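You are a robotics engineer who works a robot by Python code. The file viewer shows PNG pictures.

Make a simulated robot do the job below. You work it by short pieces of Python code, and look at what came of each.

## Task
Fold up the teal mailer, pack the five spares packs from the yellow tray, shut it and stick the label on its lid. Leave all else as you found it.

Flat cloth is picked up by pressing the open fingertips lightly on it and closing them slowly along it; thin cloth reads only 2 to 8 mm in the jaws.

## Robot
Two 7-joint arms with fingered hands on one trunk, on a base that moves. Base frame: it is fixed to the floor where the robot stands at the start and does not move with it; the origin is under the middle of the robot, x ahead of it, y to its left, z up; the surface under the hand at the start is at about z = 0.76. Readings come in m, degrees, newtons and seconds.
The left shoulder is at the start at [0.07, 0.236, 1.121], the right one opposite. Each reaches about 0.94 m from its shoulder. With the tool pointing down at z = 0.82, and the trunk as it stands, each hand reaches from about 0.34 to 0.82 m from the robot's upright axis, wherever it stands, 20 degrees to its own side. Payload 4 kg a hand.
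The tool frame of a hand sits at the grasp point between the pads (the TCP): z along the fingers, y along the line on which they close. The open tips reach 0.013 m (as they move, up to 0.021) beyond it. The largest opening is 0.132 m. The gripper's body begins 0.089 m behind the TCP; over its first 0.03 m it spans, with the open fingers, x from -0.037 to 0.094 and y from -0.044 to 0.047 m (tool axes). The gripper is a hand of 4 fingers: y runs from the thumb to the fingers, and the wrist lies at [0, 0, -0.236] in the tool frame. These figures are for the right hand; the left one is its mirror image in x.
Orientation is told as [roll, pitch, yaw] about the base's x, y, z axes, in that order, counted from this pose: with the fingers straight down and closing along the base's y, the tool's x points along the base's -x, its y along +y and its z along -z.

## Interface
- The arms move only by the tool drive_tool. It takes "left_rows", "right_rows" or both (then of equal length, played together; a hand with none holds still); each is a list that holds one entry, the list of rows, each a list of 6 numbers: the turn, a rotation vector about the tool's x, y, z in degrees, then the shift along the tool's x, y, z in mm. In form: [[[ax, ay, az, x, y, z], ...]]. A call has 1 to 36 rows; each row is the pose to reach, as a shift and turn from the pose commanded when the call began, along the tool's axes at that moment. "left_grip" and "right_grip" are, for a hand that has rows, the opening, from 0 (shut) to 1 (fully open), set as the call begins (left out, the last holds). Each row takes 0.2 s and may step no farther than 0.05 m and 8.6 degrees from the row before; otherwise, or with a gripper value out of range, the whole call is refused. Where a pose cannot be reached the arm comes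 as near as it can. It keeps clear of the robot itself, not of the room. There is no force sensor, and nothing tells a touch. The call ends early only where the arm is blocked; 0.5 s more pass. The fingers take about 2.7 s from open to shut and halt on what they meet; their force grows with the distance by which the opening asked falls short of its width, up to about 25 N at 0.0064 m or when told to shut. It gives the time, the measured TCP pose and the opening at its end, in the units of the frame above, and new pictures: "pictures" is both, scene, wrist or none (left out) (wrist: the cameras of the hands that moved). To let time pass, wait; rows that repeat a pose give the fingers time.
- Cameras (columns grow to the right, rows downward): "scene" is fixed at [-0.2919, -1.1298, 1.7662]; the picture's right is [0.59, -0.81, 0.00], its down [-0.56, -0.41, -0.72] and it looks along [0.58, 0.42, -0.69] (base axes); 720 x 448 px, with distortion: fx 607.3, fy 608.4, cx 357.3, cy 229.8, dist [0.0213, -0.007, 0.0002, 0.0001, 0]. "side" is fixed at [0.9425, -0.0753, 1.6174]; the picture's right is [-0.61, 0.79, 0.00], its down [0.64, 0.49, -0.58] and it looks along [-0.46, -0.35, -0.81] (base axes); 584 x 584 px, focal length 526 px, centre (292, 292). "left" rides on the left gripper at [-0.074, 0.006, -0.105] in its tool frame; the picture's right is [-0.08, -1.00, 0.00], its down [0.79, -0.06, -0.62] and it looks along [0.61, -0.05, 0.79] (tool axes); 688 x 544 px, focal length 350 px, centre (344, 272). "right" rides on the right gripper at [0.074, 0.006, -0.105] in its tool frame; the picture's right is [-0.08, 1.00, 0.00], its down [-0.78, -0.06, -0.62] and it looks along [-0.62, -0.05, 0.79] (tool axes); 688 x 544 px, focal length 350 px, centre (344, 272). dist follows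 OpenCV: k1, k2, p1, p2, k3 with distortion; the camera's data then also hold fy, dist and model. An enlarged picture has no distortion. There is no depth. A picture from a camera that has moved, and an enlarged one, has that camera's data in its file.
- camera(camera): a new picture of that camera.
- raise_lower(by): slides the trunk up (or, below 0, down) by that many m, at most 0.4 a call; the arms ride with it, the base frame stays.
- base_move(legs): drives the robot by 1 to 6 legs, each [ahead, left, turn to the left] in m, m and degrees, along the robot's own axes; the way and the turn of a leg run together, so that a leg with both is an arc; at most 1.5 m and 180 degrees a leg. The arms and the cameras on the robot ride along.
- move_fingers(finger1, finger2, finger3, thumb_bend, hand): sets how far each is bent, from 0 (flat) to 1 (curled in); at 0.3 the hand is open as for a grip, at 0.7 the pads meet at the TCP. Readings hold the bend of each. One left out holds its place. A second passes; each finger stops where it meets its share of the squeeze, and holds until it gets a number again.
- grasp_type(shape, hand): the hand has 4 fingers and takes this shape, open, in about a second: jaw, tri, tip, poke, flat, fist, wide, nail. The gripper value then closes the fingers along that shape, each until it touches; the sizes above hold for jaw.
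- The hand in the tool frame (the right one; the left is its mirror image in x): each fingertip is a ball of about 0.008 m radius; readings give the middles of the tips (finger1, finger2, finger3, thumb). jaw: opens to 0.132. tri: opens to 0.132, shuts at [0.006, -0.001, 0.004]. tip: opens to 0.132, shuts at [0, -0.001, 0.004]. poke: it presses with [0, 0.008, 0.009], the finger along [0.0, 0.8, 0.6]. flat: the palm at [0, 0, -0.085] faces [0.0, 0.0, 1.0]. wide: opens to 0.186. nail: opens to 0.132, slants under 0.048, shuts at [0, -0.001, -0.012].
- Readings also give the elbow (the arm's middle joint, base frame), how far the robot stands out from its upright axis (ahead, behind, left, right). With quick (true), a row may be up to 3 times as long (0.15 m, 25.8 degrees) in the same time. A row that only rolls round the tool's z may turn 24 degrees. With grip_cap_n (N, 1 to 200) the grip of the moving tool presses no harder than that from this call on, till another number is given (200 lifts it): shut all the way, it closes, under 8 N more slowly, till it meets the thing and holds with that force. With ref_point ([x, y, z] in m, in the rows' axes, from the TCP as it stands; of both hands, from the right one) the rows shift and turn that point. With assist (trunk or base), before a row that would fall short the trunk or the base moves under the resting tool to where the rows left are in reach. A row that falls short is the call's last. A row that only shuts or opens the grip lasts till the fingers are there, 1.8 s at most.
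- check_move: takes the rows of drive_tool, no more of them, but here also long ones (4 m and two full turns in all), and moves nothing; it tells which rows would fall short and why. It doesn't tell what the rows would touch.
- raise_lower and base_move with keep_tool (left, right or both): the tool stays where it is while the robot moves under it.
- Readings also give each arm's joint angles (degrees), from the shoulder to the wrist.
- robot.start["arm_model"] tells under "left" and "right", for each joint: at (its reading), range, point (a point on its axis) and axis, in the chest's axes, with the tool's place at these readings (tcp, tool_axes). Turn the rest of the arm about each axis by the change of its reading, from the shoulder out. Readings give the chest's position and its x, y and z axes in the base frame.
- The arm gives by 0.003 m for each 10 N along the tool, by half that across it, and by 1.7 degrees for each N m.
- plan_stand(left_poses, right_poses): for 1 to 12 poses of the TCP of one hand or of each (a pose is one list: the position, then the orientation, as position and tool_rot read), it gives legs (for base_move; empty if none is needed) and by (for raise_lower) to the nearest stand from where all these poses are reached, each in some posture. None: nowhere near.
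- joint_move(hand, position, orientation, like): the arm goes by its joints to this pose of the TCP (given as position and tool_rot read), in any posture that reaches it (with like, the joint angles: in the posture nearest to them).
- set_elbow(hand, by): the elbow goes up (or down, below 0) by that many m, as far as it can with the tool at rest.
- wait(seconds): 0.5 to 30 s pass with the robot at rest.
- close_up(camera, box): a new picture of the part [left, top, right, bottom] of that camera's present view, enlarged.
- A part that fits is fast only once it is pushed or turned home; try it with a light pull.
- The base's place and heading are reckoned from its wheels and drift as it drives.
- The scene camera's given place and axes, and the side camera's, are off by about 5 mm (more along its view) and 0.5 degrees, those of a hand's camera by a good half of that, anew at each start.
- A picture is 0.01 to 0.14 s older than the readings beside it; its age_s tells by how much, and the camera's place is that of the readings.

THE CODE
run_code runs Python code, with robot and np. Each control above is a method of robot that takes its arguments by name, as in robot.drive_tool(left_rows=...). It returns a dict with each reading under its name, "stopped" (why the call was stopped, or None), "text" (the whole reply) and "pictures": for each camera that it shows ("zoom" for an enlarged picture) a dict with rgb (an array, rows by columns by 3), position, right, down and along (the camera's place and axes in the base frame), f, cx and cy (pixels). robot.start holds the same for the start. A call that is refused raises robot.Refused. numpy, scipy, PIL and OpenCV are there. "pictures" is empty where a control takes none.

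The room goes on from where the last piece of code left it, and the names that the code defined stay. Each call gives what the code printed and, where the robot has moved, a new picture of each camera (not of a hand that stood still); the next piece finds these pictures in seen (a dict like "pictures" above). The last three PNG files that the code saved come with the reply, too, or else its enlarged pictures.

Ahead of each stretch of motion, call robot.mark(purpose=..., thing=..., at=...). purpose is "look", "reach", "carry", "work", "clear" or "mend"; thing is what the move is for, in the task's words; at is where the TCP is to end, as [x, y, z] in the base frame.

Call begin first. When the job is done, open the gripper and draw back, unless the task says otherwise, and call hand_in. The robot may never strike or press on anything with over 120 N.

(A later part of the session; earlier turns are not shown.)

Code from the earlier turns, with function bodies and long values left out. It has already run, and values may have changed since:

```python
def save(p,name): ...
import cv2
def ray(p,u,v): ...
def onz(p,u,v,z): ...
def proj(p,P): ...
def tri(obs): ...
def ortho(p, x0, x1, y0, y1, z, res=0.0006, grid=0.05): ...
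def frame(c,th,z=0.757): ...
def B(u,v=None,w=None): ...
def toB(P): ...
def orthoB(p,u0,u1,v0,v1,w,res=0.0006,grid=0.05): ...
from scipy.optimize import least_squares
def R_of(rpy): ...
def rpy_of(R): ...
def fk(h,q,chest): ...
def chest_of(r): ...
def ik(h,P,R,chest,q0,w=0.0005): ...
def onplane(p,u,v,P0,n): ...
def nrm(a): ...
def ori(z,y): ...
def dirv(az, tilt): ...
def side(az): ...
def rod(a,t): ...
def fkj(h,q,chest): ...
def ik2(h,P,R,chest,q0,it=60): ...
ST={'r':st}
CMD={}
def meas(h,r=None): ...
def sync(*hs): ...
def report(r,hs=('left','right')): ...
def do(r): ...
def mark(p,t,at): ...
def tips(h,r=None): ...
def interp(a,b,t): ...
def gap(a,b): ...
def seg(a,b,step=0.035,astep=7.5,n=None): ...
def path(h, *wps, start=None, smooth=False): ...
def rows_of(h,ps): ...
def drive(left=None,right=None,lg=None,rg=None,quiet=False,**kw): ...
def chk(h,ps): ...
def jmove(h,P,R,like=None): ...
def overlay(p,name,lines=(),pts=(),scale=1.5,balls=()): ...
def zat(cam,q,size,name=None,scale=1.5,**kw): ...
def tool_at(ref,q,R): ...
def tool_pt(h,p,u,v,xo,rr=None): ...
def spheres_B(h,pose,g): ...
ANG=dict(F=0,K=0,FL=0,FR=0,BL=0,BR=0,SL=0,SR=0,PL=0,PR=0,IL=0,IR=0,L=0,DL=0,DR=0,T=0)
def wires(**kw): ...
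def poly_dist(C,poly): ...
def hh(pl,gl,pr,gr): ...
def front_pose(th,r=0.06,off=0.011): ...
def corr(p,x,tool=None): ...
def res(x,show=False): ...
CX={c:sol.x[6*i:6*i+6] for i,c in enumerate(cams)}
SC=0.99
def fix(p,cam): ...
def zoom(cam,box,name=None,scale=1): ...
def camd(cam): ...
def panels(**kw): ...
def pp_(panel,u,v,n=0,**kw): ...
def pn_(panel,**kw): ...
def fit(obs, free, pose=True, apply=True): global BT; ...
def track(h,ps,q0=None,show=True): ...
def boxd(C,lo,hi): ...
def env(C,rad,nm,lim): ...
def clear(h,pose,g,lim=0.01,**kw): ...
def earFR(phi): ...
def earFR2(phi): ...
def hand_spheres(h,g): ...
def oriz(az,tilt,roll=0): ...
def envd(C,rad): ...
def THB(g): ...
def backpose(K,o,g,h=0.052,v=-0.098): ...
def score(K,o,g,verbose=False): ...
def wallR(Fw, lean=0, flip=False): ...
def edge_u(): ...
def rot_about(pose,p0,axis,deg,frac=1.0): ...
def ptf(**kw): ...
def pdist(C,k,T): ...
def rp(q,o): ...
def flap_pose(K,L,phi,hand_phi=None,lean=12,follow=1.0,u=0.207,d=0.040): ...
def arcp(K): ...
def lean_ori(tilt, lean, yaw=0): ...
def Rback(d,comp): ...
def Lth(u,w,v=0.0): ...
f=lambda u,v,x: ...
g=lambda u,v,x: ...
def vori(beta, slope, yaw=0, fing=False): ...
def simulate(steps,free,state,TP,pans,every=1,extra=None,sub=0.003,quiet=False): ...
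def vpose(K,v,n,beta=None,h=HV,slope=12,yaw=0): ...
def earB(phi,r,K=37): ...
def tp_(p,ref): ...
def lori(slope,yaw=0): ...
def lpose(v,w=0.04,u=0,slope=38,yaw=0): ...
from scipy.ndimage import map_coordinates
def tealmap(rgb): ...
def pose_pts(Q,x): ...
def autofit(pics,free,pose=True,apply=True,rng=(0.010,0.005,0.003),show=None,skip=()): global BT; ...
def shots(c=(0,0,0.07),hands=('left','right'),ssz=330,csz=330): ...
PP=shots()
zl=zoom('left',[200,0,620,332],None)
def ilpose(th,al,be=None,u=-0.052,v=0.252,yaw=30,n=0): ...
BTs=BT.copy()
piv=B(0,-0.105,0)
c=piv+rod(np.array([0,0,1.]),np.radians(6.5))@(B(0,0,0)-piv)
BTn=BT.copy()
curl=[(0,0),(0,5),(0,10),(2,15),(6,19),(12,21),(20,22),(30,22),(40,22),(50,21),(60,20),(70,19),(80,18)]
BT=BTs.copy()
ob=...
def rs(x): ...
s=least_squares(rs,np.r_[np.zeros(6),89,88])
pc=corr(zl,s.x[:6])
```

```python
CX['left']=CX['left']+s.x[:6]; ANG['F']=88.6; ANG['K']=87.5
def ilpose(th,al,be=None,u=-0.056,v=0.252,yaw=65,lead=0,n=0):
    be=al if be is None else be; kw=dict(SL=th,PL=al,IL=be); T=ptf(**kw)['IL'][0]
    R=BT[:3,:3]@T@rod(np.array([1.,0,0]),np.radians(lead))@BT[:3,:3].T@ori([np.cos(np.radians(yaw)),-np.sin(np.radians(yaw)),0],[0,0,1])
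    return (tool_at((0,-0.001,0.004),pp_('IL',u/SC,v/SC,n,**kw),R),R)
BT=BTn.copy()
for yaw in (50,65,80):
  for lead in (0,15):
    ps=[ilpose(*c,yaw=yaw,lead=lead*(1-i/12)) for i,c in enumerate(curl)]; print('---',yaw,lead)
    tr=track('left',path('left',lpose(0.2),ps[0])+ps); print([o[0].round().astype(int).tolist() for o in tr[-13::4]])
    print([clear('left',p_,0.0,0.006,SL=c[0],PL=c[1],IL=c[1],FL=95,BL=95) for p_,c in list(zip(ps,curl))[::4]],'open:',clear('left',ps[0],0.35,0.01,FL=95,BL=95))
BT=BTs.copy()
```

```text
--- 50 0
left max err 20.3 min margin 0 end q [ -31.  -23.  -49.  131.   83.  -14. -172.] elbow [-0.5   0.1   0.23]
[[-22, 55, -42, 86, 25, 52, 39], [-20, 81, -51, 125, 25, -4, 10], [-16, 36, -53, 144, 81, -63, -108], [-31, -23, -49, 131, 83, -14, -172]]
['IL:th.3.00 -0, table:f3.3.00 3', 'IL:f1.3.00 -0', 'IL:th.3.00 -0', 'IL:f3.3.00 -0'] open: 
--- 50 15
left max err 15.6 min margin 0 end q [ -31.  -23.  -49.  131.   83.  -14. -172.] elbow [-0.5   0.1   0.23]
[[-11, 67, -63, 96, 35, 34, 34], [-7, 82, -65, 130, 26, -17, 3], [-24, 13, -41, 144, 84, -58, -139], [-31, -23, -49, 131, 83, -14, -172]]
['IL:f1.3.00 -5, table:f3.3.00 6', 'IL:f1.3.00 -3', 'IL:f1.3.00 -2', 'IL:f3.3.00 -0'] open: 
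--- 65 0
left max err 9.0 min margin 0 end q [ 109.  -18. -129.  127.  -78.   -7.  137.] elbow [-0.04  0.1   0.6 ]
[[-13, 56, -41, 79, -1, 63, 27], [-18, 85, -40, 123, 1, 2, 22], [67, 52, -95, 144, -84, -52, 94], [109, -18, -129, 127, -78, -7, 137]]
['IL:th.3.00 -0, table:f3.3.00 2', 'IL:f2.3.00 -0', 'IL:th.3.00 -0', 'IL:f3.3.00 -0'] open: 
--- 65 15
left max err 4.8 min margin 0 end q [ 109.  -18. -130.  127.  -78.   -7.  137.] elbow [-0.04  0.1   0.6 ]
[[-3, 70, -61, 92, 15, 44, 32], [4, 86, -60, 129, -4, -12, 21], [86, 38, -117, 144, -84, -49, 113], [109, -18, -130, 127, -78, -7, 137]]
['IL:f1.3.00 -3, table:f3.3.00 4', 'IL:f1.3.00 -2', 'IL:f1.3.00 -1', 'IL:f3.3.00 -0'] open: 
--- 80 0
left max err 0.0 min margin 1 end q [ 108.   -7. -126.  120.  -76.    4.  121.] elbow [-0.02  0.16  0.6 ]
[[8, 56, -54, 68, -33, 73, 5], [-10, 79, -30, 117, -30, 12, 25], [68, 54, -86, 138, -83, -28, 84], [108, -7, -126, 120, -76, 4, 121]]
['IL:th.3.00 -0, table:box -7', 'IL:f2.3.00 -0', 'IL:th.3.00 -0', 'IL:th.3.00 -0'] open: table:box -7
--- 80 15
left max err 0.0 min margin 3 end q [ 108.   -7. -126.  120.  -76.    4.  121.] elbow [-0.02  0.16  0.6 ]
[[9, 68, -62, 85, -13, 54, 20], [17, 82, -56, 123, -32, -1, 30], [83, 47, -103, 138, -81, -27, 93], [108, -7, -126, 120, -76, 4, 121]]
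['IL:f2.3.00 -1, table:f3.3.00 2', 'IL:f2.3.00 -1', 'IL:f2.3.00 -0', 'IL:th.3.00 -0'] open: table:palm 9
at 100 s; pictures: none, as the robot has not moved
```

```python
ch0=chest_of(ST['r']); print('shoulder L',toB(fkj('left',np.array(ST['r']['left_joint angles']),ch0)[2][1]).round(3))
def trk(h,ps,ch,q0=None):
    q=np.array(ST['r'][h+'_joint angles'] if q0 is None else q0,float); out=[]
    for P,R in ps:
        q,e,mg,pts=ik2(h,P,R,ch,q,14); out.append((q,e,mg))
    return out
PVn=rot_about(CMD['right'],piv,[0,0,1],6.5)
BT=BTn.copy()
def p2pose(tilt,v,w): R=ori([0,-np.sin(np.radians(tilt)),-np.cos(np.radians(tilt))],[0,-np.cos(np.radians(tilt)),np.sin(np.radians(tilt))]); return (B(0,v,w),R)
for back,dz in ((0.08,0),(0.12,0),(0.16,0),(0.12,-0.05),(0.16,-0.06)):
  ch=(ch0[0]-ch0[1][:,0]*back+[0,0,dz],ch0[1])
  o=trk('right',[PVn]*4,ch); print('== back',back,dz,'right',o[-1][0].round(),round(o[-1][1],1),round(o[-1][2]))
  for yaw in (30,50,65,75):
    ps=[ilpose(*c,yaw=yaw,lead=15*(1-i/12)) for i,c in enumerate(curl)]
    al=[lpose(0.2)]*3+path('left',lpose(0.113),ps[0],start=lpose(0.2))+ps; n=len(al); al+=path('left',p2pose(75,0.22,0.09),p2pose(70,0.13,0.085),p2pose(0,0.117,0.045),start=ps[-1])
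    o=trk('left',al,ch); Q=np.array([x[0] for x in o])
    print(yaw,'err %.1f mg %.0f maxstep %.0f'%(max(x[1] for x in o[2:]),min(x[2] for x in o[2:]),abs(np.diff(Q[2:],axis=0)).max()),[Q[i].round().astype(int).tolist() for i in (n-13,n-5,n-1,-1)])
BT=BTs.copy()
```

```text
shoulder L [-0.385  0.205  0.511]
== back 0.08 0 right [ 43.  39. -68.  62. -50.  52. 101.] 0.0 34
30 err 0.0 mg 0 maxstep 76 [[-21, 50, -40, 96, 31, 23, 25], [-15, 36, -51, 133, 63, -40, -90], [-21, -3, -47, 124, 70, -19, -148], [79, 27, -101, 92, -74, -11, 67]]
50 err 132.2 mg 0 maxstep 31 [[-14, 58, -39, 92, 10, 34, 28], [0, 46, -33, 137, -31, -79, -2], [37, 30, -80, 126, -7, -115, -17], [13, 1, -21, 99, 15, -112, -81]]
65 err 0.0 mg 3 maxstep 44 [[-3, 60, -40, 84, -13, 45, 22], [75, 47, -96, 132, -81, -44, 86], [108, -9, -131, 116, -78, -10, 119], [80, 27, -103, 92, -73, -10, 68]]
75 err 0.0 mg 5 maxstep 32 [[9, 59, -47, 77, -30, 51, 14], [80, 47, -97, 126, -79, -29, 81], [107, -5, -129, 110, -77, -1, 109], [80, 27, -103, 92, -73, -10, 68]]
== back 0.12 0 right [ 50.  32. -76.  49. -51.  59.  99.] 0.0 33
30 err 0.1 mg 0 maxstep 77 [[-20, 45, -31, 93, 18, 23, 21], [-10, 34, -48, 129, 57, -45, -86], [-14, -3, -46, 119, 72, -24, -147], [79, 24, -102, 82, -73, -7, 61]]
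50 err 92.1 mg 0 maxstep 31 [[-11, 53, -31, 88, -4, 34, 23], [5, 35, -23, 130, -65, -78, 16], [23, 21, -54, 120, -38, -115, -10], [19, -1, -19, 91, 16, -110, -84]]
65 err 0.0 mg 4 maxstep 34 [[3, 55, -36, 78, -24, 44, 17], [70, 47, -87, 124, -80, -43, 76], [106, -6, -131, 109, -78, -11, 110], [80, 23, -103, 82, -72, -6, 62]]
75 err 0.0 mg 5 maxstep 27 [[17, 54, -47, 68, -38, 52, 10], [78, 45, -93, 118, -79, -27, 74], [106, -3, -129, 103, -77, -1, 101], [80, 23, -103, 82, -72, -6, 62]]
== back 0.16 0 right [ 57.  23. -89.  32. -43.  72. 104.] 0.0 30
30 err 319.9 mg 0 maxstep 81 [[-17, 38, -22, 90, 5, 22, 16], [-6, 32, -44, 124, 49, -48, -80], [-6, -2, -45, 114, 73, -30, -144], [25, -3, -16, 82, 13, -107, -84]]
50 err 57.8 mg 0 maxstep 27 [[-6, 47, -24, 82, -16, 33, 18], [15, 36, -29, 124, -67, -74, 22], [24, 18, -48, 113, -46, -112, -8], [25, -3, -16, 82, 13, -107, -84]]
65 err 0.0 mg 5 maxstep 28 [[10, 50, -35, 70, -34, 44, 12], [67, 46, -82, 117, -79, -41, 68], [104, -3, -129, 101, -79, -12, 101], [81, 19, -104, 71, -71, -3, 55]]
75 err 0.0 mg 5 maxstep 21 [[26, 49, -51, 58, -45, 54, 6], [76, 43, -89, 110, -79, -26, 67], [104, -2, -128, 94, -78, -1, 93], [81, 19, -104, 71, -71, -3, 55]]
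== back 0.12 -0.05 right [ 49.  38. -68.  62. -52.  53. 105.] 0.0 32
30 err 131.4 mg 0 maxstep 35 [[-15, 57, -43, 103, 31, 14, 29], [-6, 33, -50, 136, 66, -51, -98], [-14, -10, -45, 126, 73, -24, -160], [20, -4, -13, 96, 0, -115, -74]]
50 err 0.0 mg 1 maxstep 59 [[-9, 64, -41, 97, 10, 29, 34], [84, 44, -104, 136, -83, -56, 96], [115, -14, -134, 121, -80, -18, 126], [89, 24, -107, 88, -73, -1, 67]]
65 err 0.0 mg 5 maxstep 34 [[2, 64, -41, 89, -12, 41, 29], [88, 46, -100, 129, -79, -33, 85], [115, -6, -129, 114, -77, -5, 110], [89, 24, -107, 88, -73, -1, 67]]
75 err 0.0 mg 5 maxstep 26 [[15, 62, -47, 81, -29, 49, 21], [91, 45, -99, 123, -79, -19, 80], [114, -3, -128, 107, -76, 6, 101], [89, 24, -107, 88, -73, -1, 67]]
== back 0.16 -0.06 right [ 57.  32. -76.  49. -53.  60. 104.] 0.0 31
30 err 100.6 mg 0 maxstep 37 [[-14, 53, -35, 101, 21, 13, 27], [3, 35, -51, 132, 63, -58, -91], [-6, -11, -42, 122, 75, -29, -161], [27, -4, -13, 88, 5, -115, -78]]
50 err 0.0 mg 2 maxstep 45 [[-6, 59, -33, 94, -1, 28, 32], [75, 47, -90, 129, -82, -54, 81], [114, -9, -133, 116, -79, -20, 116], [90, 20, -108, 78, -72, 4, 61]]
65 err 0.0 mg 5 maxstep 31 [[8, 59, -37, 84, -22, 41, 26], [87, 46, -95, 122, -79, -30, 78], [114, -3, -129, 107, -77, -4, 102], [90, 20, -108, 78, -72, 4, 61]]
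75 err 0.0 mg 5 maxstep 23 [[22, 58, -47, 74, -37, 49, 19], [91, 43, -97, 115, -79, -16, 74], [113, -2, -128, 99, -77, 6, 93], [90, 20, -108, 78, -72, 4, 61]]
at 100 s; pictures: none, as the robot has not moved
```

```python
BT=BTn.copy(); Lpre=lpose(0.222,0.042); BT=BTs.copy()
mark('reach','left ears of the teal mailer',Lpre[0])
r=do(robot.grasp_type(shape='wide',hand='left')); print(r['left_fingertips'])
Rr_=[rot_about(CMD['right'],piv,[0,0,1],a) for a in (0.8,2.2,3.9,5.4,6.3,6.5)]
mark('work','swing the left flap of the teal mailer over the table edge',Rr_[-1][0])
drive(left=seg(CMD['left'],Lpre,n=6),right=Rr_)
BT=BTn.copy()
PP=shots(); autofit(PP,['F','K','L','FR','BR'])
for i,n in ((0,'a1'),(2,'a2'),(1,'a3')): overlay(PP[i],f'/tmp/{n}.png',lines=wires(),scale=1.4)
print(tips('right').round(4)); print(tips('left').round(4)); print(edge_u(), np.degrees(np.arctan2(BT[1,0],BT[0,0]))+14.8)
```

```text
[[-0.0232, 0.102, -0.0116], [0.0, 0.1014, -0.0119], [0.0233, 0.1022, -0.0117], [0.0004, -0.1003, -0.0152]]
left B=[-0.0381  0.2213  0.045 ] w=0.1857 q=[ 56  71 -96 100 -29  31 -60] err(mm)=[-0.8 -0.9  1.2] 0.4deg
right B=[ 0.0022 -0.1002  0.0582] w=0.1693 q=[ 29  49 -61  84 -43  44 105] err(mm)=[1.1 0.7 0. ] 0.4deg
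shift [ 5.6  3.6 -2.5] {'F': 89.2, 'K': 87.5, 'L': -1.3, 'FR': 60.2, 'BR': 46.0} n [196, 172, 164, 103] med err [0.7, 0.9, 1.3, 1.7]
[[ 0.0954 -0.1048  0.0844]
 [ 0.097  -0.1095  0.0605]
 [ 0.0968 -0.1136  0.0379]
 [-0.0917 -0.1144  0.0585]]
[[-0.1187  0.2397  0.0354]
 [-0.1181  0.2261  0.0537]
 [-0.1179  0.2104  0.071 ]
 [ 0.0854  0.236   0.0544]]
-0.05244377927933291 0.5355689130318879
at 103 s; pictures: scene, right, left, side, a1.png, a2.png, a3.png
```

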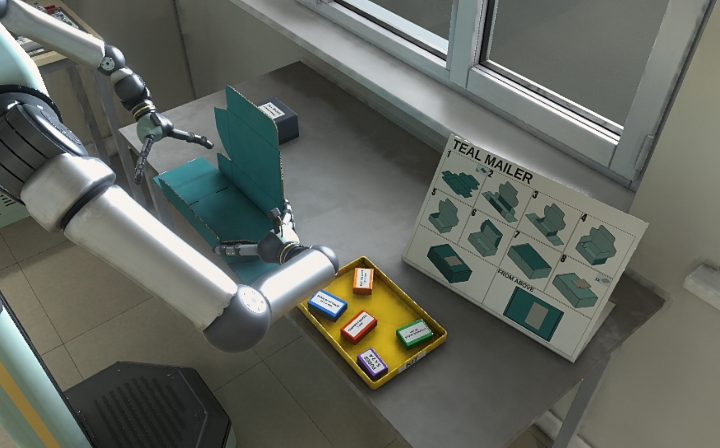

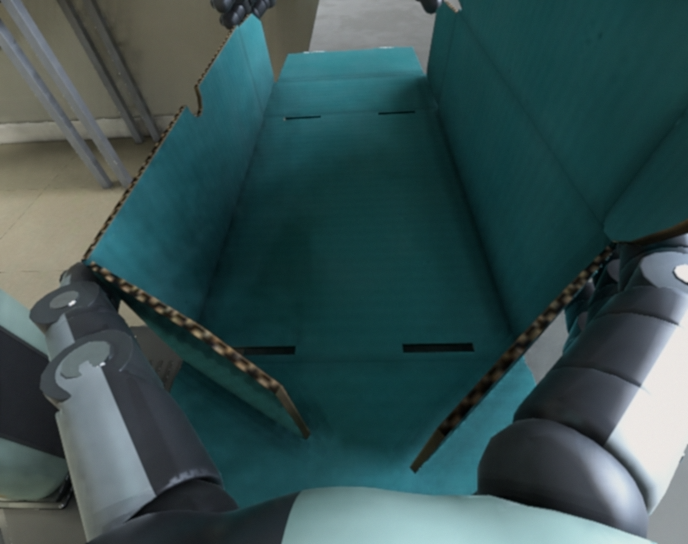

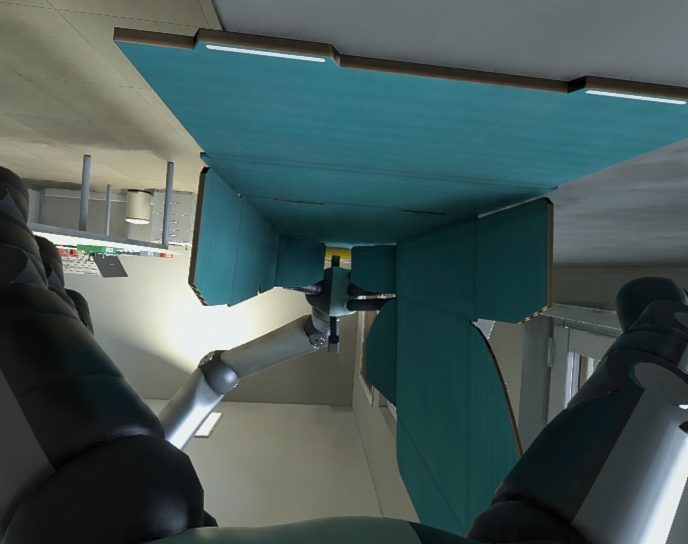

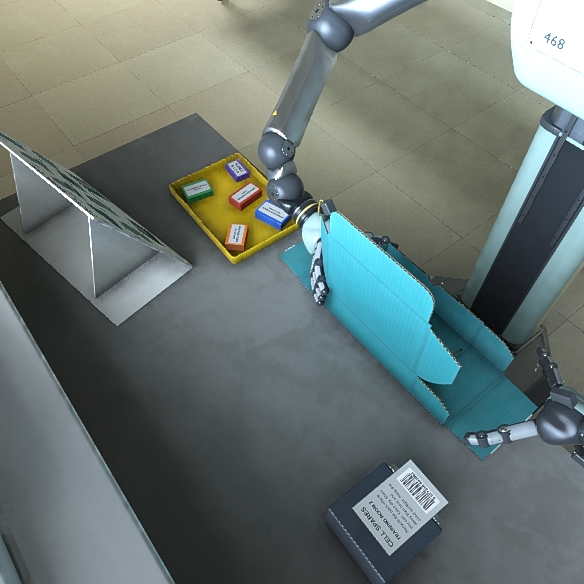

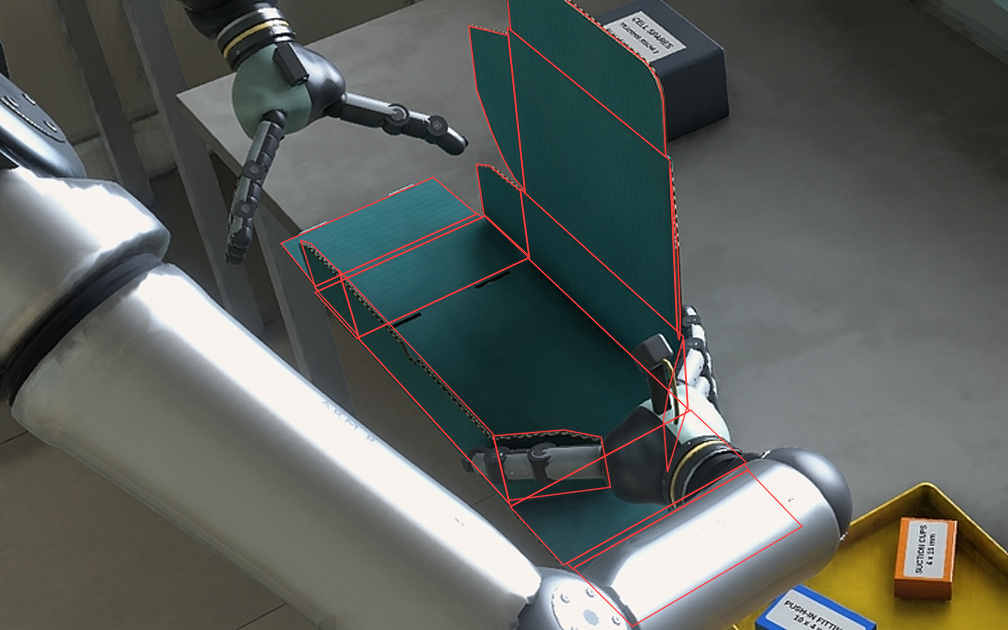

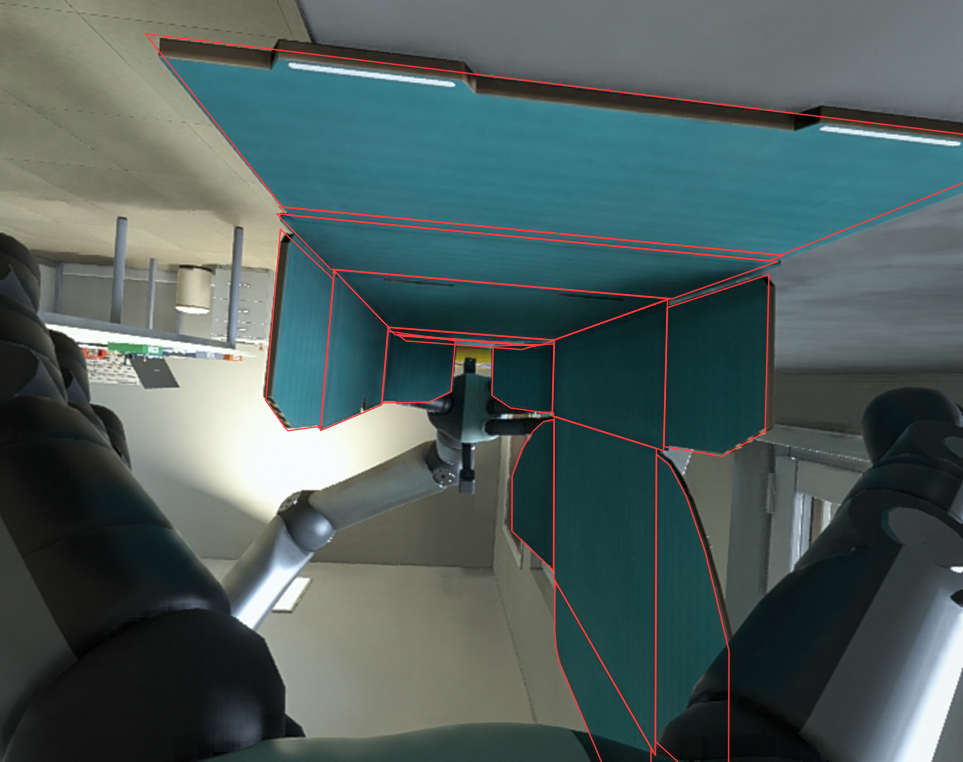

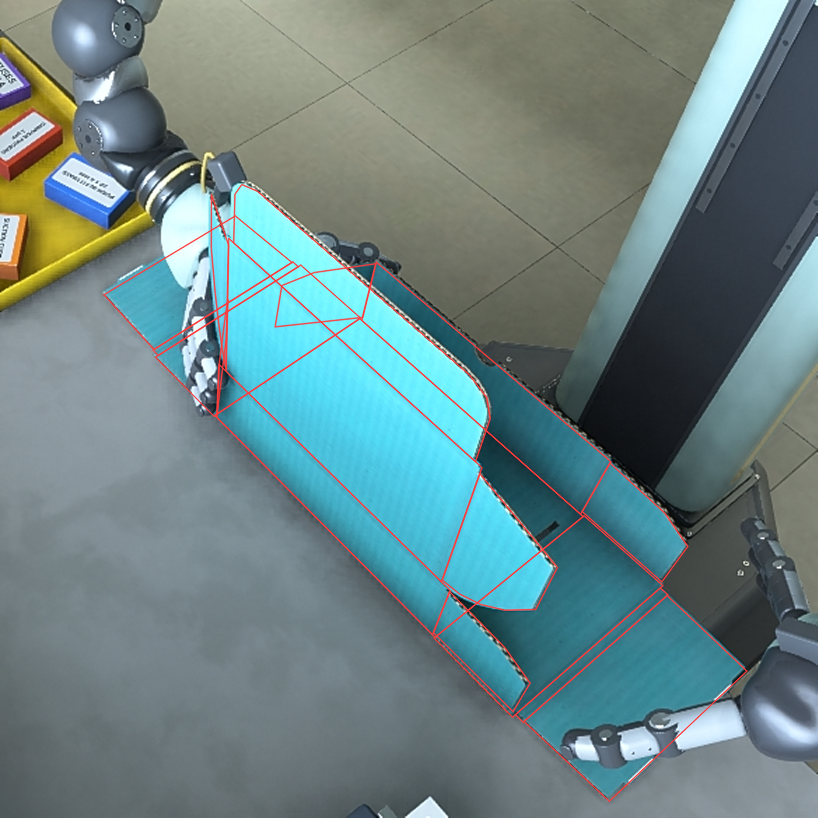

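```python
TWl=np.array(ST['r']['left_fingertips'][3])
Rpin=rod(BT[:3,1],np.radians(20))@lori(38)
pin=lambda w:(tool_at(TWl,(0.045,0.232,w),Rpin),Rpin)
Lp=path('left',pin(0.024))+[pin(0.014),pin(0.0105)]
for p_ in Lp: print(toB(p_[0]).round(3),tp_(p_,TWl).round(3),clear('left',p_,1.4,0.012))
chk('left',Lp)
print(toB(CMD['right'][0]),(CMD['right'][1][:,1]@BT[:3,:3]).round(3))
```

```text
[-0.028  0.22   0.046] [0.074 0.236 0.044] 
[-0.041  0.22   0.048] [0.06  0.234 0.034] 
[-0.054  0.22   0.05 ] [0.045 0.232 0.024] IL:th.3.00 9, table:th.3.00 11
[-0.054  0.22   0.04 ] [0.045 0.232 0.014] IL:th.3.00 -1, table:th.3.00 1
[-0.054  0.22   0.036] [0.045 0.232 0.011] IL:th.3.00 -4, table:th.3.00 -2
every row is in reach
left fingertips at the last pose, as now bent (base frame): [[0.306, 0.032, 0.819], [0.309, 0.017, 0.836], [0.311, 0.001, 0.852], [0.495, -0.028, 0.768]]
[ 0.0005 -0.1047  0.0582] [0.999 0.033 0.017]
at 103 s; pictures: scene, side
```

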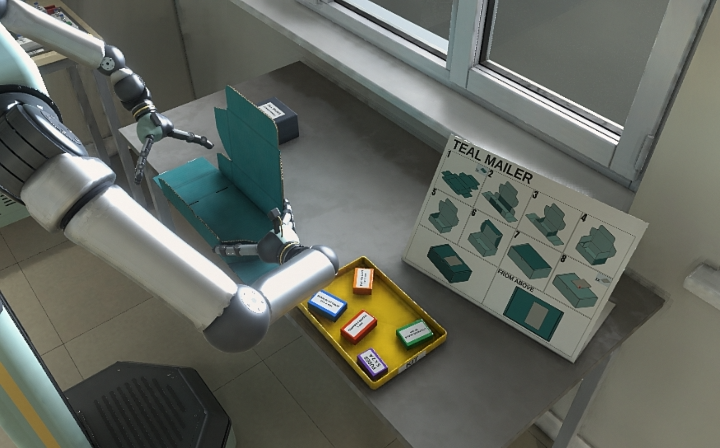

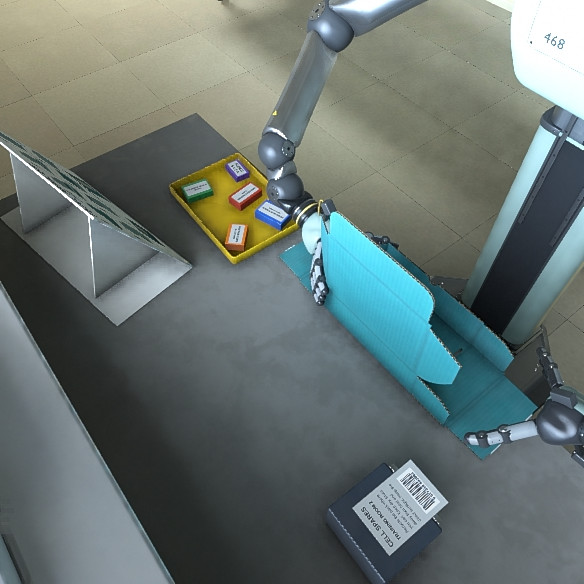

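```python
Lp=path('left',pin(0.024))+[pin(0.013),pin(0.005)]
mark('mend','pin the teal mailer so the right grip can be re-seated',Lp[-1][0])
drive(left=Lp); print(tips('left').round(4))
Rs=rot_about(CMD['right'],CMD['right'][0],[0,0,1],-2.2); dv=BT[:3,1]
Rs=(Rs[0]+dv*0.013+[0,0,0.001],Rs[1])
mark('mend','re-seat the grip on the walls of the teal mailer',Rs[0])
drive(right=seg(CMD['right'],Rs,n=3),rg=0.945)
PP=shots(); autofit(PP,['F','K','L','FR','BR'])
print(tips('right').round(4)); print(tips('left').round(4)); report(ST['r'])
overlay(PP[3],'/tmp/a2.png',lines=wires(),scale=1.4);
```

```text
left B=[-0.0551  0.2205  0.0369] w=0.1858 q=[ 58  66 -98  94 -42  39 -55] err(mm)=[-0.9  1.   6.3] 2.8deg
[[-0.1551  0.2451  0.0576]
 [-0.1497  0.2313  0.075 ]
 [-0.1451  0.2156  0.0916]
 [ 0.0448  0.2334  0.0169]]
right B=[ 0.0009 -0.0947  0.0605] w=0.1777 q=[ 27  48 -59  86 -41  41 107] err(mm)=[ 0.4 -3.   1.3] 0.5deg
shift [-2.2  3.8 -1.6] {'F': 88.1, 'K': 83.5, 'L': -1.2, 'FR': 60.0, 'BR': 48.6} n [173, 170, 125, 97] med err [0.5, 0.8, 1.1, 0.9]
[[ 0.1056 -0.1013  0.0864]
 [ 0.1034 -0.1051  0.0637]
 [ 0.1022 -0.1084  0.0406]
 [-0.0916 -0.1126  0.0616]]
[[-0.1578  0.2364  0.0553]
 [-0.152   0.2228  0.0726]
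 [-0.1469  0.2072  0.0893]
 [ 0.044   0.232   0.0146]]
left B=[-0.0569  0.2154  0.0349] w=0.1858 q=[ 58  67 -98  94 -42  38 -55] err(mm)=[1.  1.2 4.3] 3.0deg
right B=[ 0.0058 -0.0984  0.0605] w=0.1777 q=[ 27  48 -59  86 -41  41 107] err(mm)=[ 0.5 -3.   1.3] 0.5deg
at 105 s; pictures: scene, right, left, side, a2.png
```

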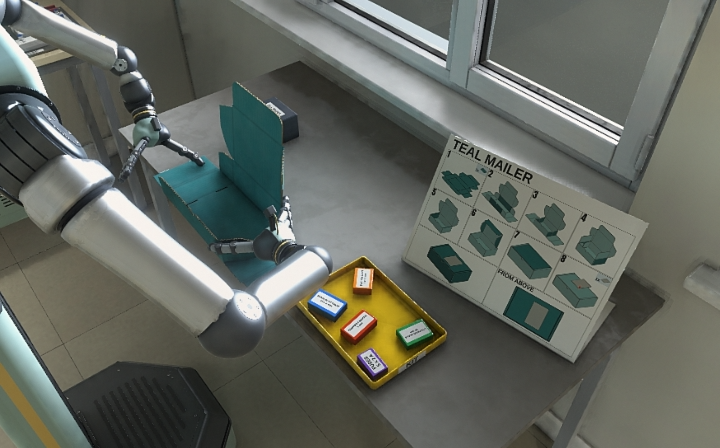

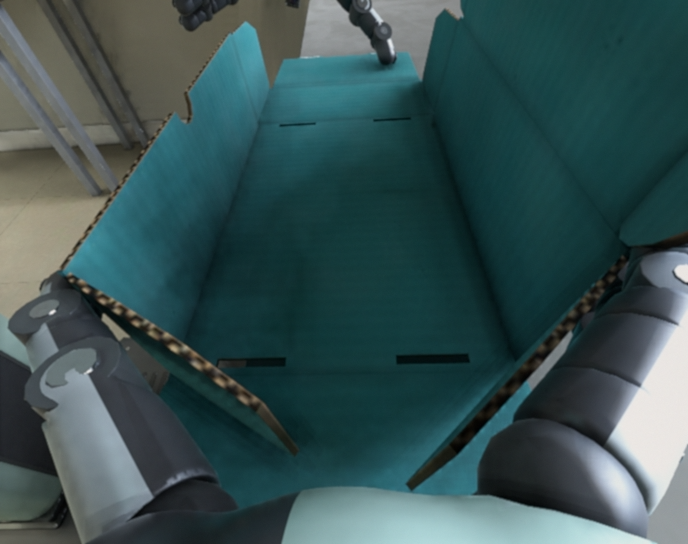

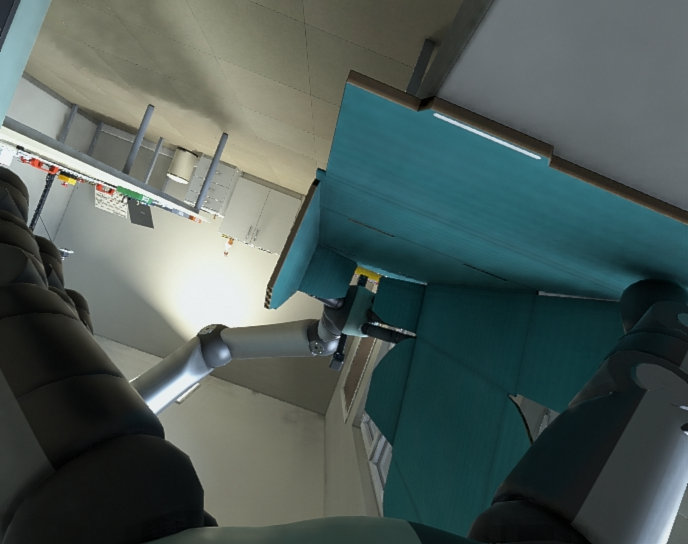

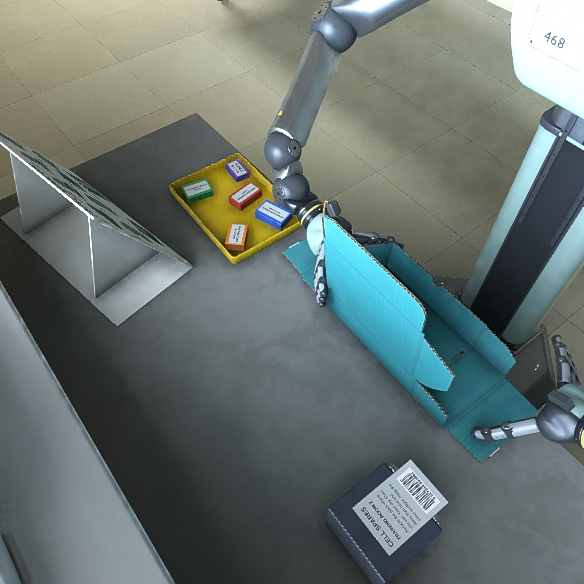

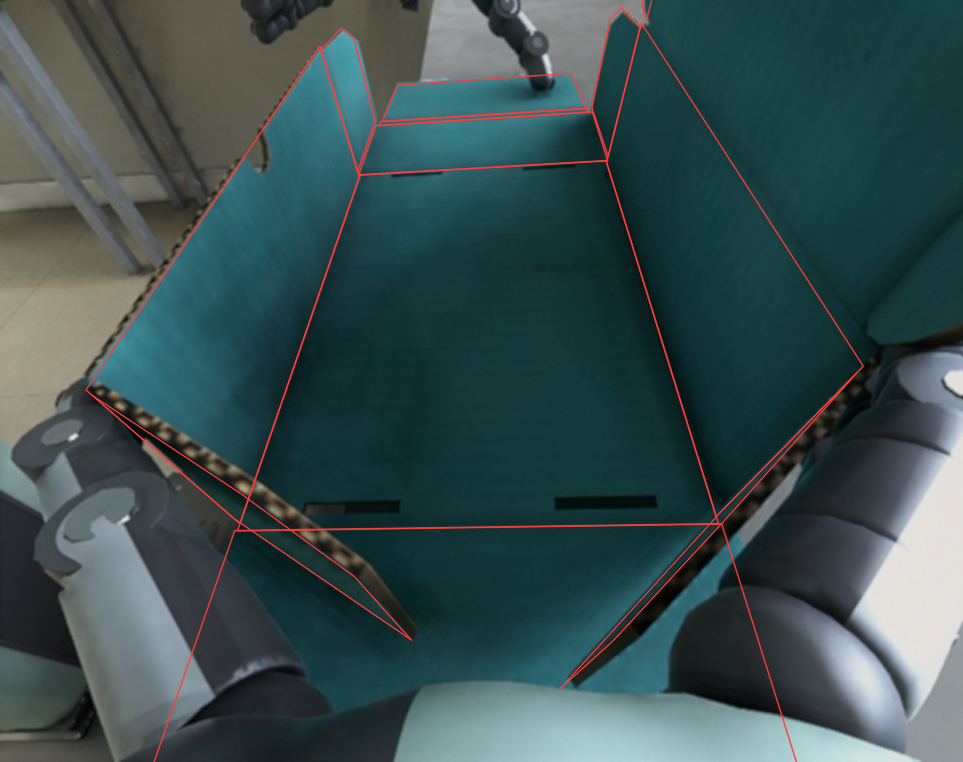

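```python
print(edge_u(), np.degrees(np.arctan2(BT[1,0],BT[0,0]))+14.8)
piv=B(0,-0.105,0); du=BT[:3,0].copy(); dv=BT[:3,1].copy()
def mv(p_,f): q=rot_about(p_,piv,[0,0,1],2.0*f); return (q[0]-du*0.008*f,q[1])
fs=(0.15,0.45,0.8,1.0)
Ld=[(mv(CMD['left'],f)[0]-du*0.003*f,mv(CMD['left'],f)[1]) for f in fs]
Rd=[(mv(CMD['right'],f)[0]-dv*0.002*f,mv(CMD['right'],f)[1]) for f in fs]
mark('work','draw the left flap of the teal mailer over the table edge',Ld[-1][0])
drive(left=Ld,right=Rd)
c=mv((B(0,0,0),np.eye(3)),1)[0]; BT=frame(c[:2],np.arctan2(BT[1,0],BT[0,0])+np.radians(2))
Lpre=lpose(0.205,0.041)
mark('reach','left ears of the teal mailer',Lpre[0])
Lw=path('left',(CMD['left'][0]+[0,0,0.016],CMD['left'][1]),lpose(0.218,0.043,u=-0.004),Lpre,smooth=True)
print([clear('left',p_,1.4,0.008) for p_ in Lw])
drive(left=Lw)
PP=shots(); autofit(PP,['F','K','L','FR','BR'])
print(tips('right').round(4)); print(tips('left').round(4)); report(ST['r']); print(edge_u(), np.degrees(np.arctan2(BT[1,0],BT[0,0]))+14.8)
```

```text
-0.0497683038523736 -1.0322192187590744
left B=[-0.075   0.2126  0.0367] w=0.1858 q=[ 55  70 -97  98 -39  36 -53] err(mm)=[5.  0.6 6.1] 3.1deg
right B=[-0.0022 -0.0974  0.06  ] w=0.1765 q=[ 27  49 -60  86 -42  42 106] err(mm)=[ 0.8 -0.2  0.8] 0.4deg
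['IL:th.3.00 5, table:th.3.00 7', '', '', '', '']
left B=[0.0001 0.2084 0.0435] w=0.1858 q=[ 58  70 -98  99 -30  31 -61] err(mm)=[0.1 1.1 0.7] 0.2deg
shift [ 3.1  4.4 -0.3] {'F': 87.7, 'K': 85.1, 'L': -1.3, 'FR': 61.5, 'BR': 46.6} n [180, 160, 150, 105] med err [0.5, 0.9, 1.1, 1.1]
[[ 0.1016 -0.1034  0.0858]
 [ 0.1008 -0.1083  0.0634]
 [ 0.1008 -0.1121  0.0399]
 [-0.0937 -0.1148  0.06  ]]
[[-0.106   0.2279  0.0339]
 [-0.1059  0.2142  0.0521]
 [-0.1062  0.1985  0.0694]
 [ 0.0982  0.217   0.0523]]
left B=[-0.0041  0.204   0.0435] w=0.1858 q=[ 58  70 -98  99 -30  31 -61] err(mm)=[0.1 1.1 0.7] 0.2deg
right B=[ 0.0024 -0.1015  0.0595] w=0.1779 q=[ 28  49 -61  86 -40  42 107] err(mm)=[-0.3  0.3  0.3] 0.1deg
-0.04171112405004879 0.6350326678570148
at 108 s; pictures: scene, right, left, side, 197_zoom.png, 198_zoom.png
```

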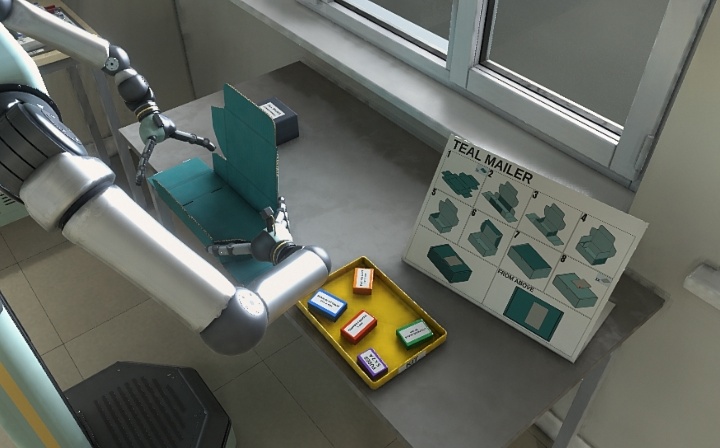

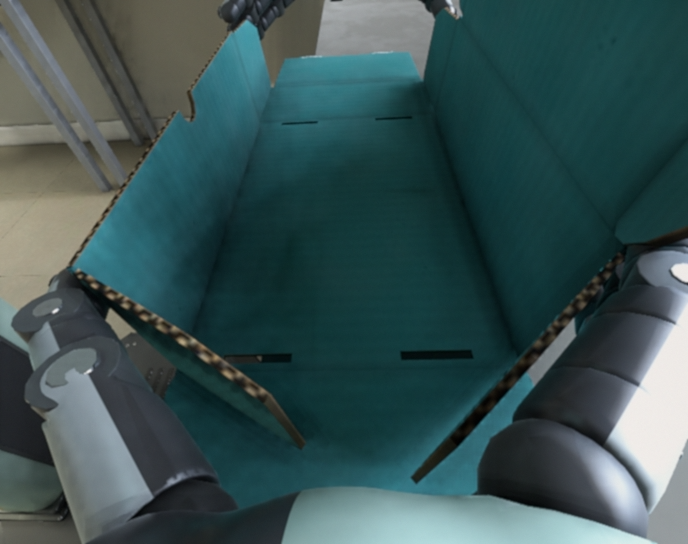

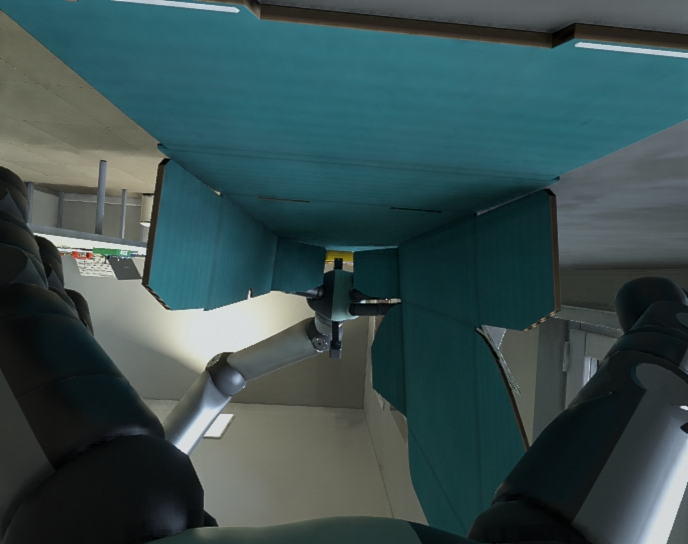

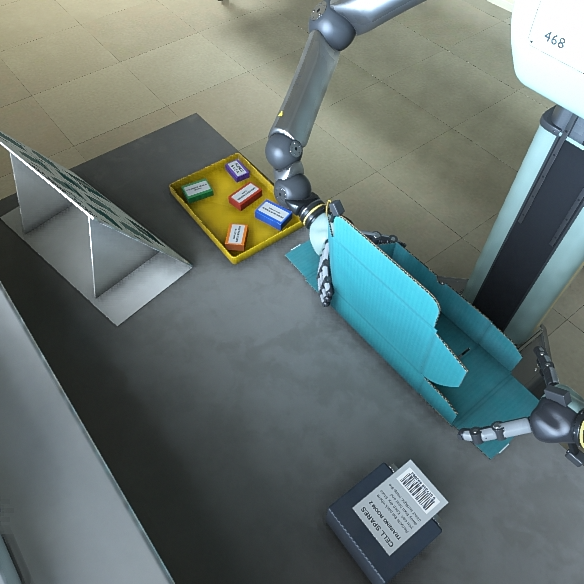

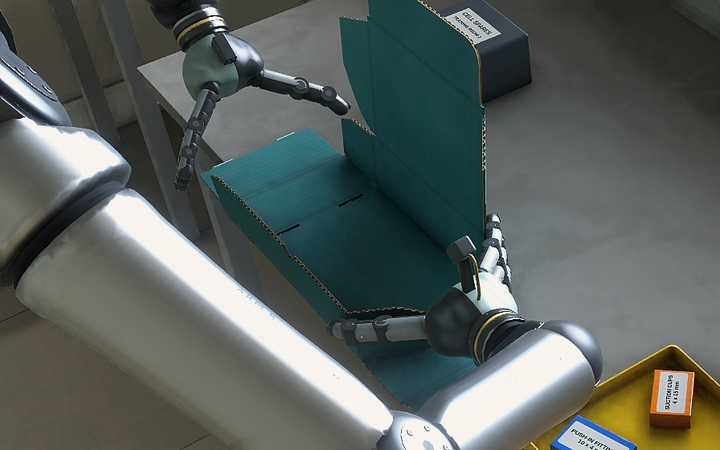

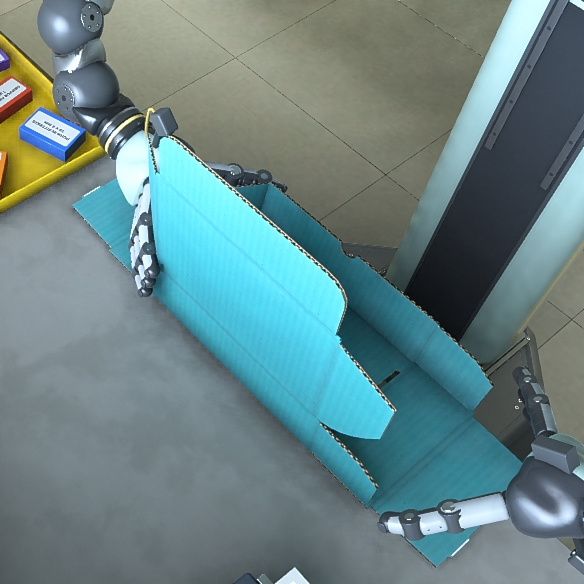

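```python
tr_=tips('right')
z=zat('side',tr_[3],98,'/tmp/a1.png',1.2,balls=tr_[3:],lines=wires())
z=zat('scene',tr_[3],120,'/tmp/a2.png',1.2,balls=tr_[3:])
z=zat('left',(0,-0.11,0.06),130,'/tmp/a3.png',1.3,balls=tr_)
```

```text
at 108 s; pictures: a1.png, a2.png, a3.png
```

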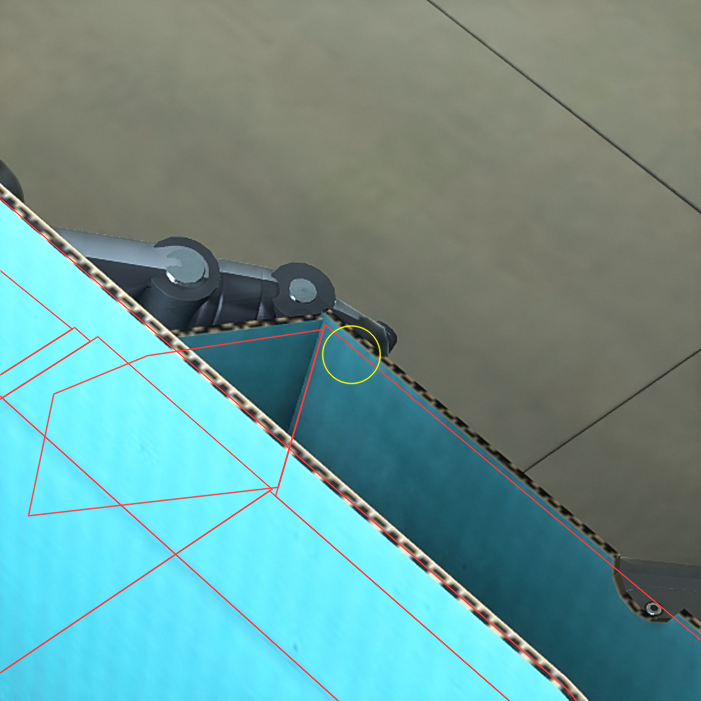

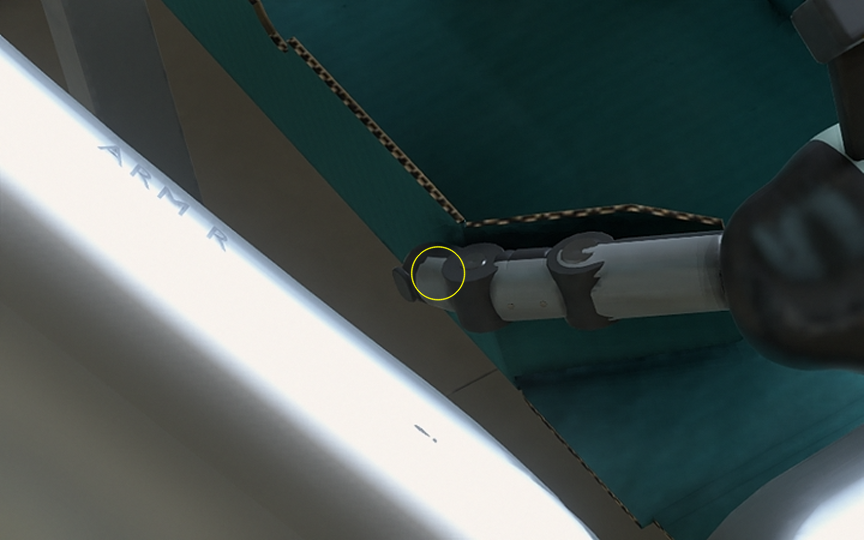

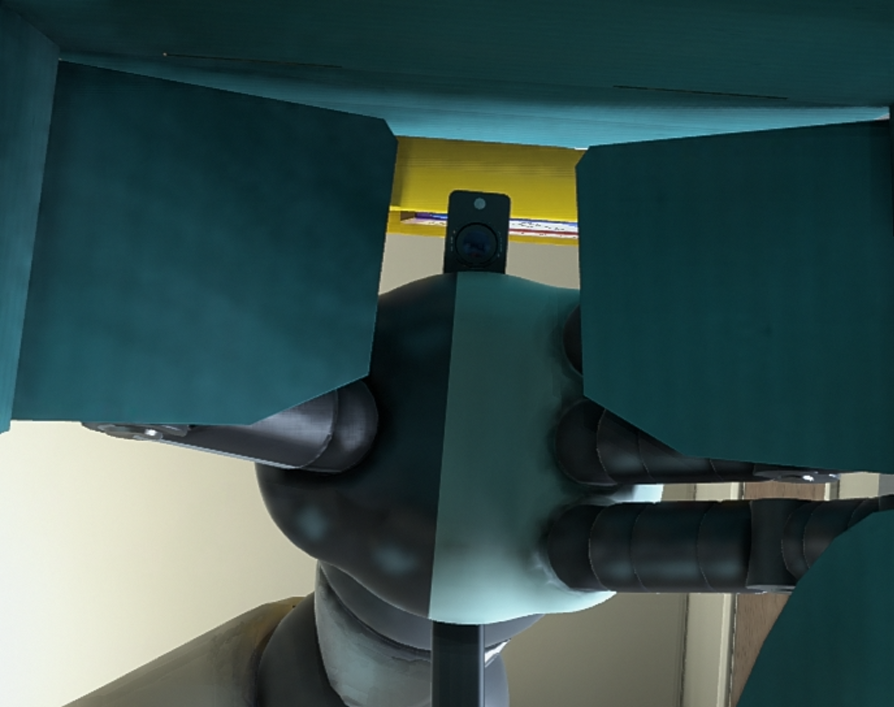

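```python
ANG['F']=86
Lw=path('left',lpose(0.158,0.040),start=CMD['left']); Lw=seg(CMD['left'],lpose(0.158,0.040),n=3)
mark('work','fold the left ears of the teal mailer in',lpose(0.113)[0])
drive(left=Lw)
drive(left=seg(CMD['left'],lpose(0.144),n=9),lg=0.5)
print(tips('left').round(4),ST['r']['left_bend'],ST['r']['time_s'])
ANG['FL']=60;ANG['BL']=50
PP=shots(); autofit(PP,['F','K','L','FL','BL'],rng=(0.02,0.01,0.005,0.003))
print(tips('right').round(4)); overlay(PP[3],'/tmp/a2.png',lines=wires(),scale=1.4);
```

```text
left B=[0.0004 0.1612 0.0432] w=0.1858 q=[ 56  66 -96 101 -29  26 -58] err(mm)=[0.4 0.9 1.4] 0.3deg
left B=[-0.001   0.1483  0.0441] w=0.1697 q=[ 56  65 -96 102 -28  24 -57] err(mm)=[-1.   1.9  2.3] 0.2deg
[[-0.0805  0.1617  0.0255]
 [-0.097   0.1548  0.0497]
 [-0.084   0.1346  0.0627]
 [ 0.096   0.1575  0.0519]] [0.24, 0.08, 0.21, 0.0] 111.5
shift [ 0.6 -2.3 -0.5] {'F': 87.9, 'K': 85.6, 'L': -1.8, 'FL': 14.5, 'BL': 14.9} n [157, 160, 121, 90] med err [0.6, 0.6, 0.8, 1.0]
[[ 0.1014 -0.1028  0.0863]
 [ 0.1017 -0.1068  0.0645]
 [ 0.101  -0.1105  0.0415]
 [-0.0927 -0.1135  0.0602]]
at 111 s; pictures: scene, left, side, a2.png
```

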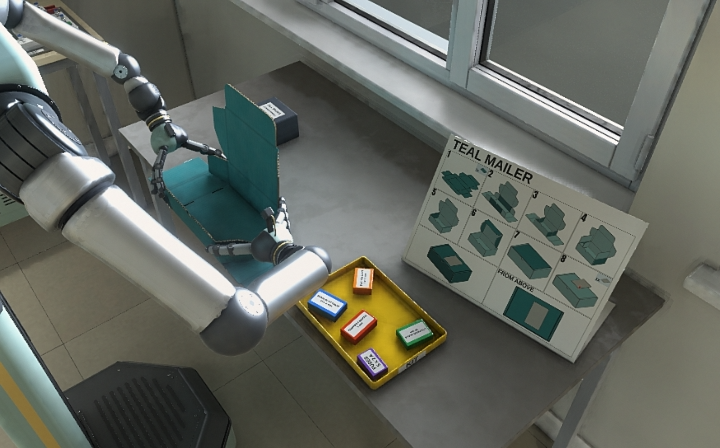

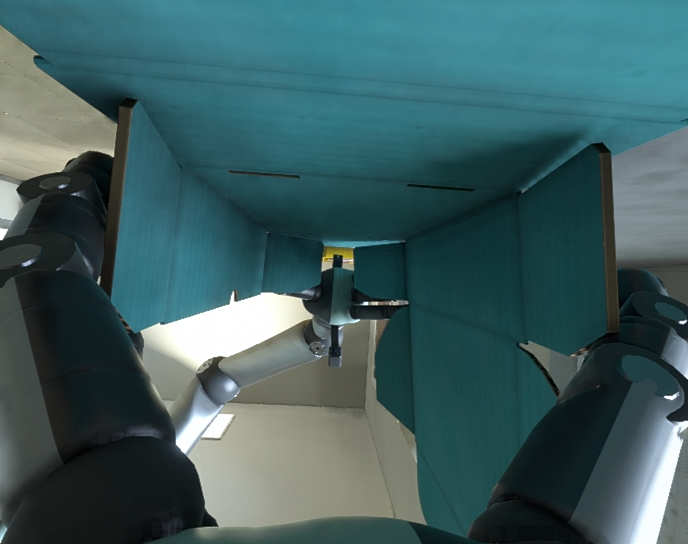

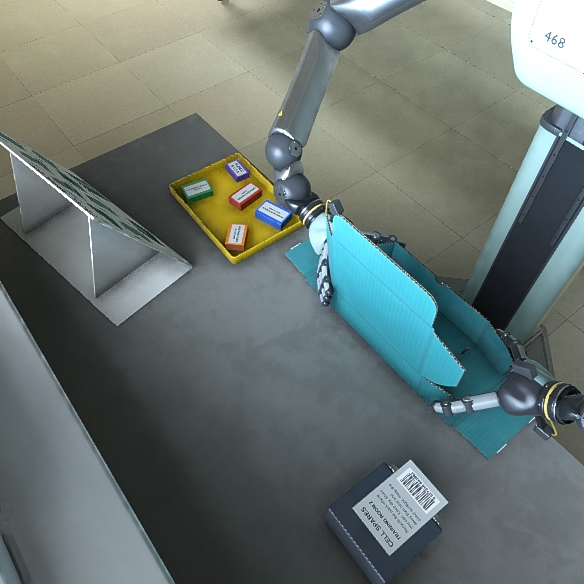

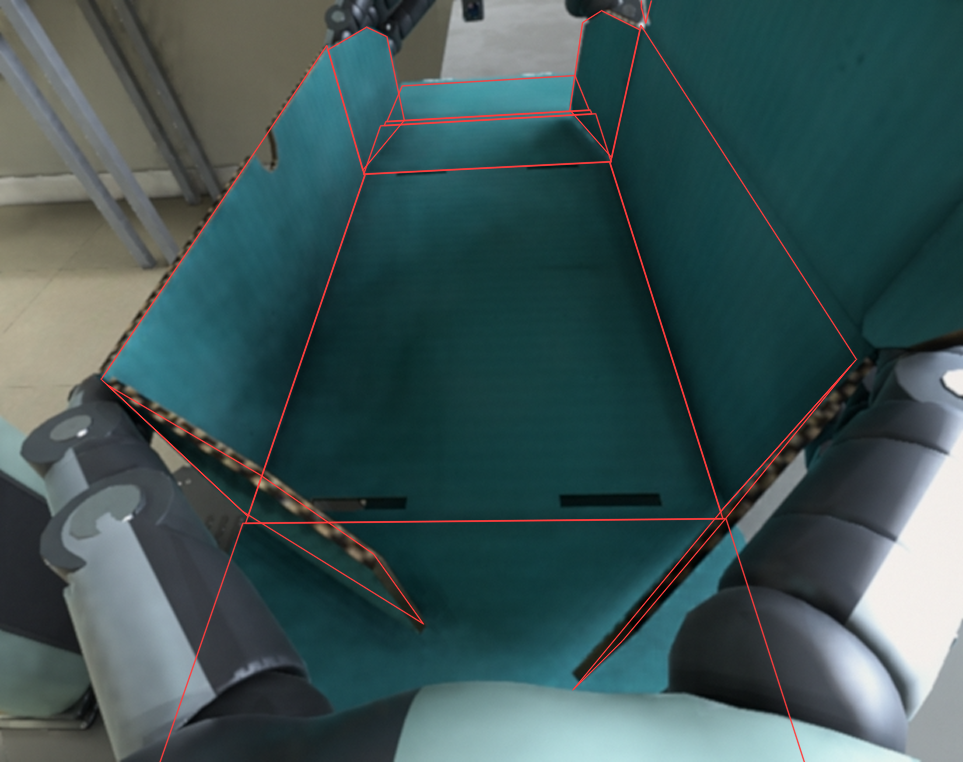

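```python
r=do(robot.move_fingers(hand='left',finger1=0.6,finger2=0.6,finger3=0.6,thumb_bend=0.6))
print(r['time_s'],r['left_bend'],r['left_fingertips']); print(tips('left').round(4)); report(r)
```

```text
112.8 [0.52, 0.43, 0.34, 0.3] [[-0.0229, 0.0342, 0.011], [0.0001, 0.0515, 0.0104], [0.023, 0.0663, 0.0058], [-0.0003, -0.0676, 0.0064]]
[[-0.0373  0.1549  0.0191]
 [-0.0544  0.1411  0.0377]
 [-0.0691  0.1306  0.0587]
 [ 0.0647  0.1457  0.0396]]
left B=[-0.003   0.1499  0.0439] w=0.0905 q=[ 56  65 -96 102 -29  24 -57] err(mm)=[-0.9  1.2  2.1] 0.2deg
right B=[ 0.0025 -0.0993  0.0603] w=0.1753 q=[ 27  49 -61  86 -40  42 107] err(mm)=[-0.5  0.1  1.1] 0.4deg
at 113 s; pictures: scene, left, side
```

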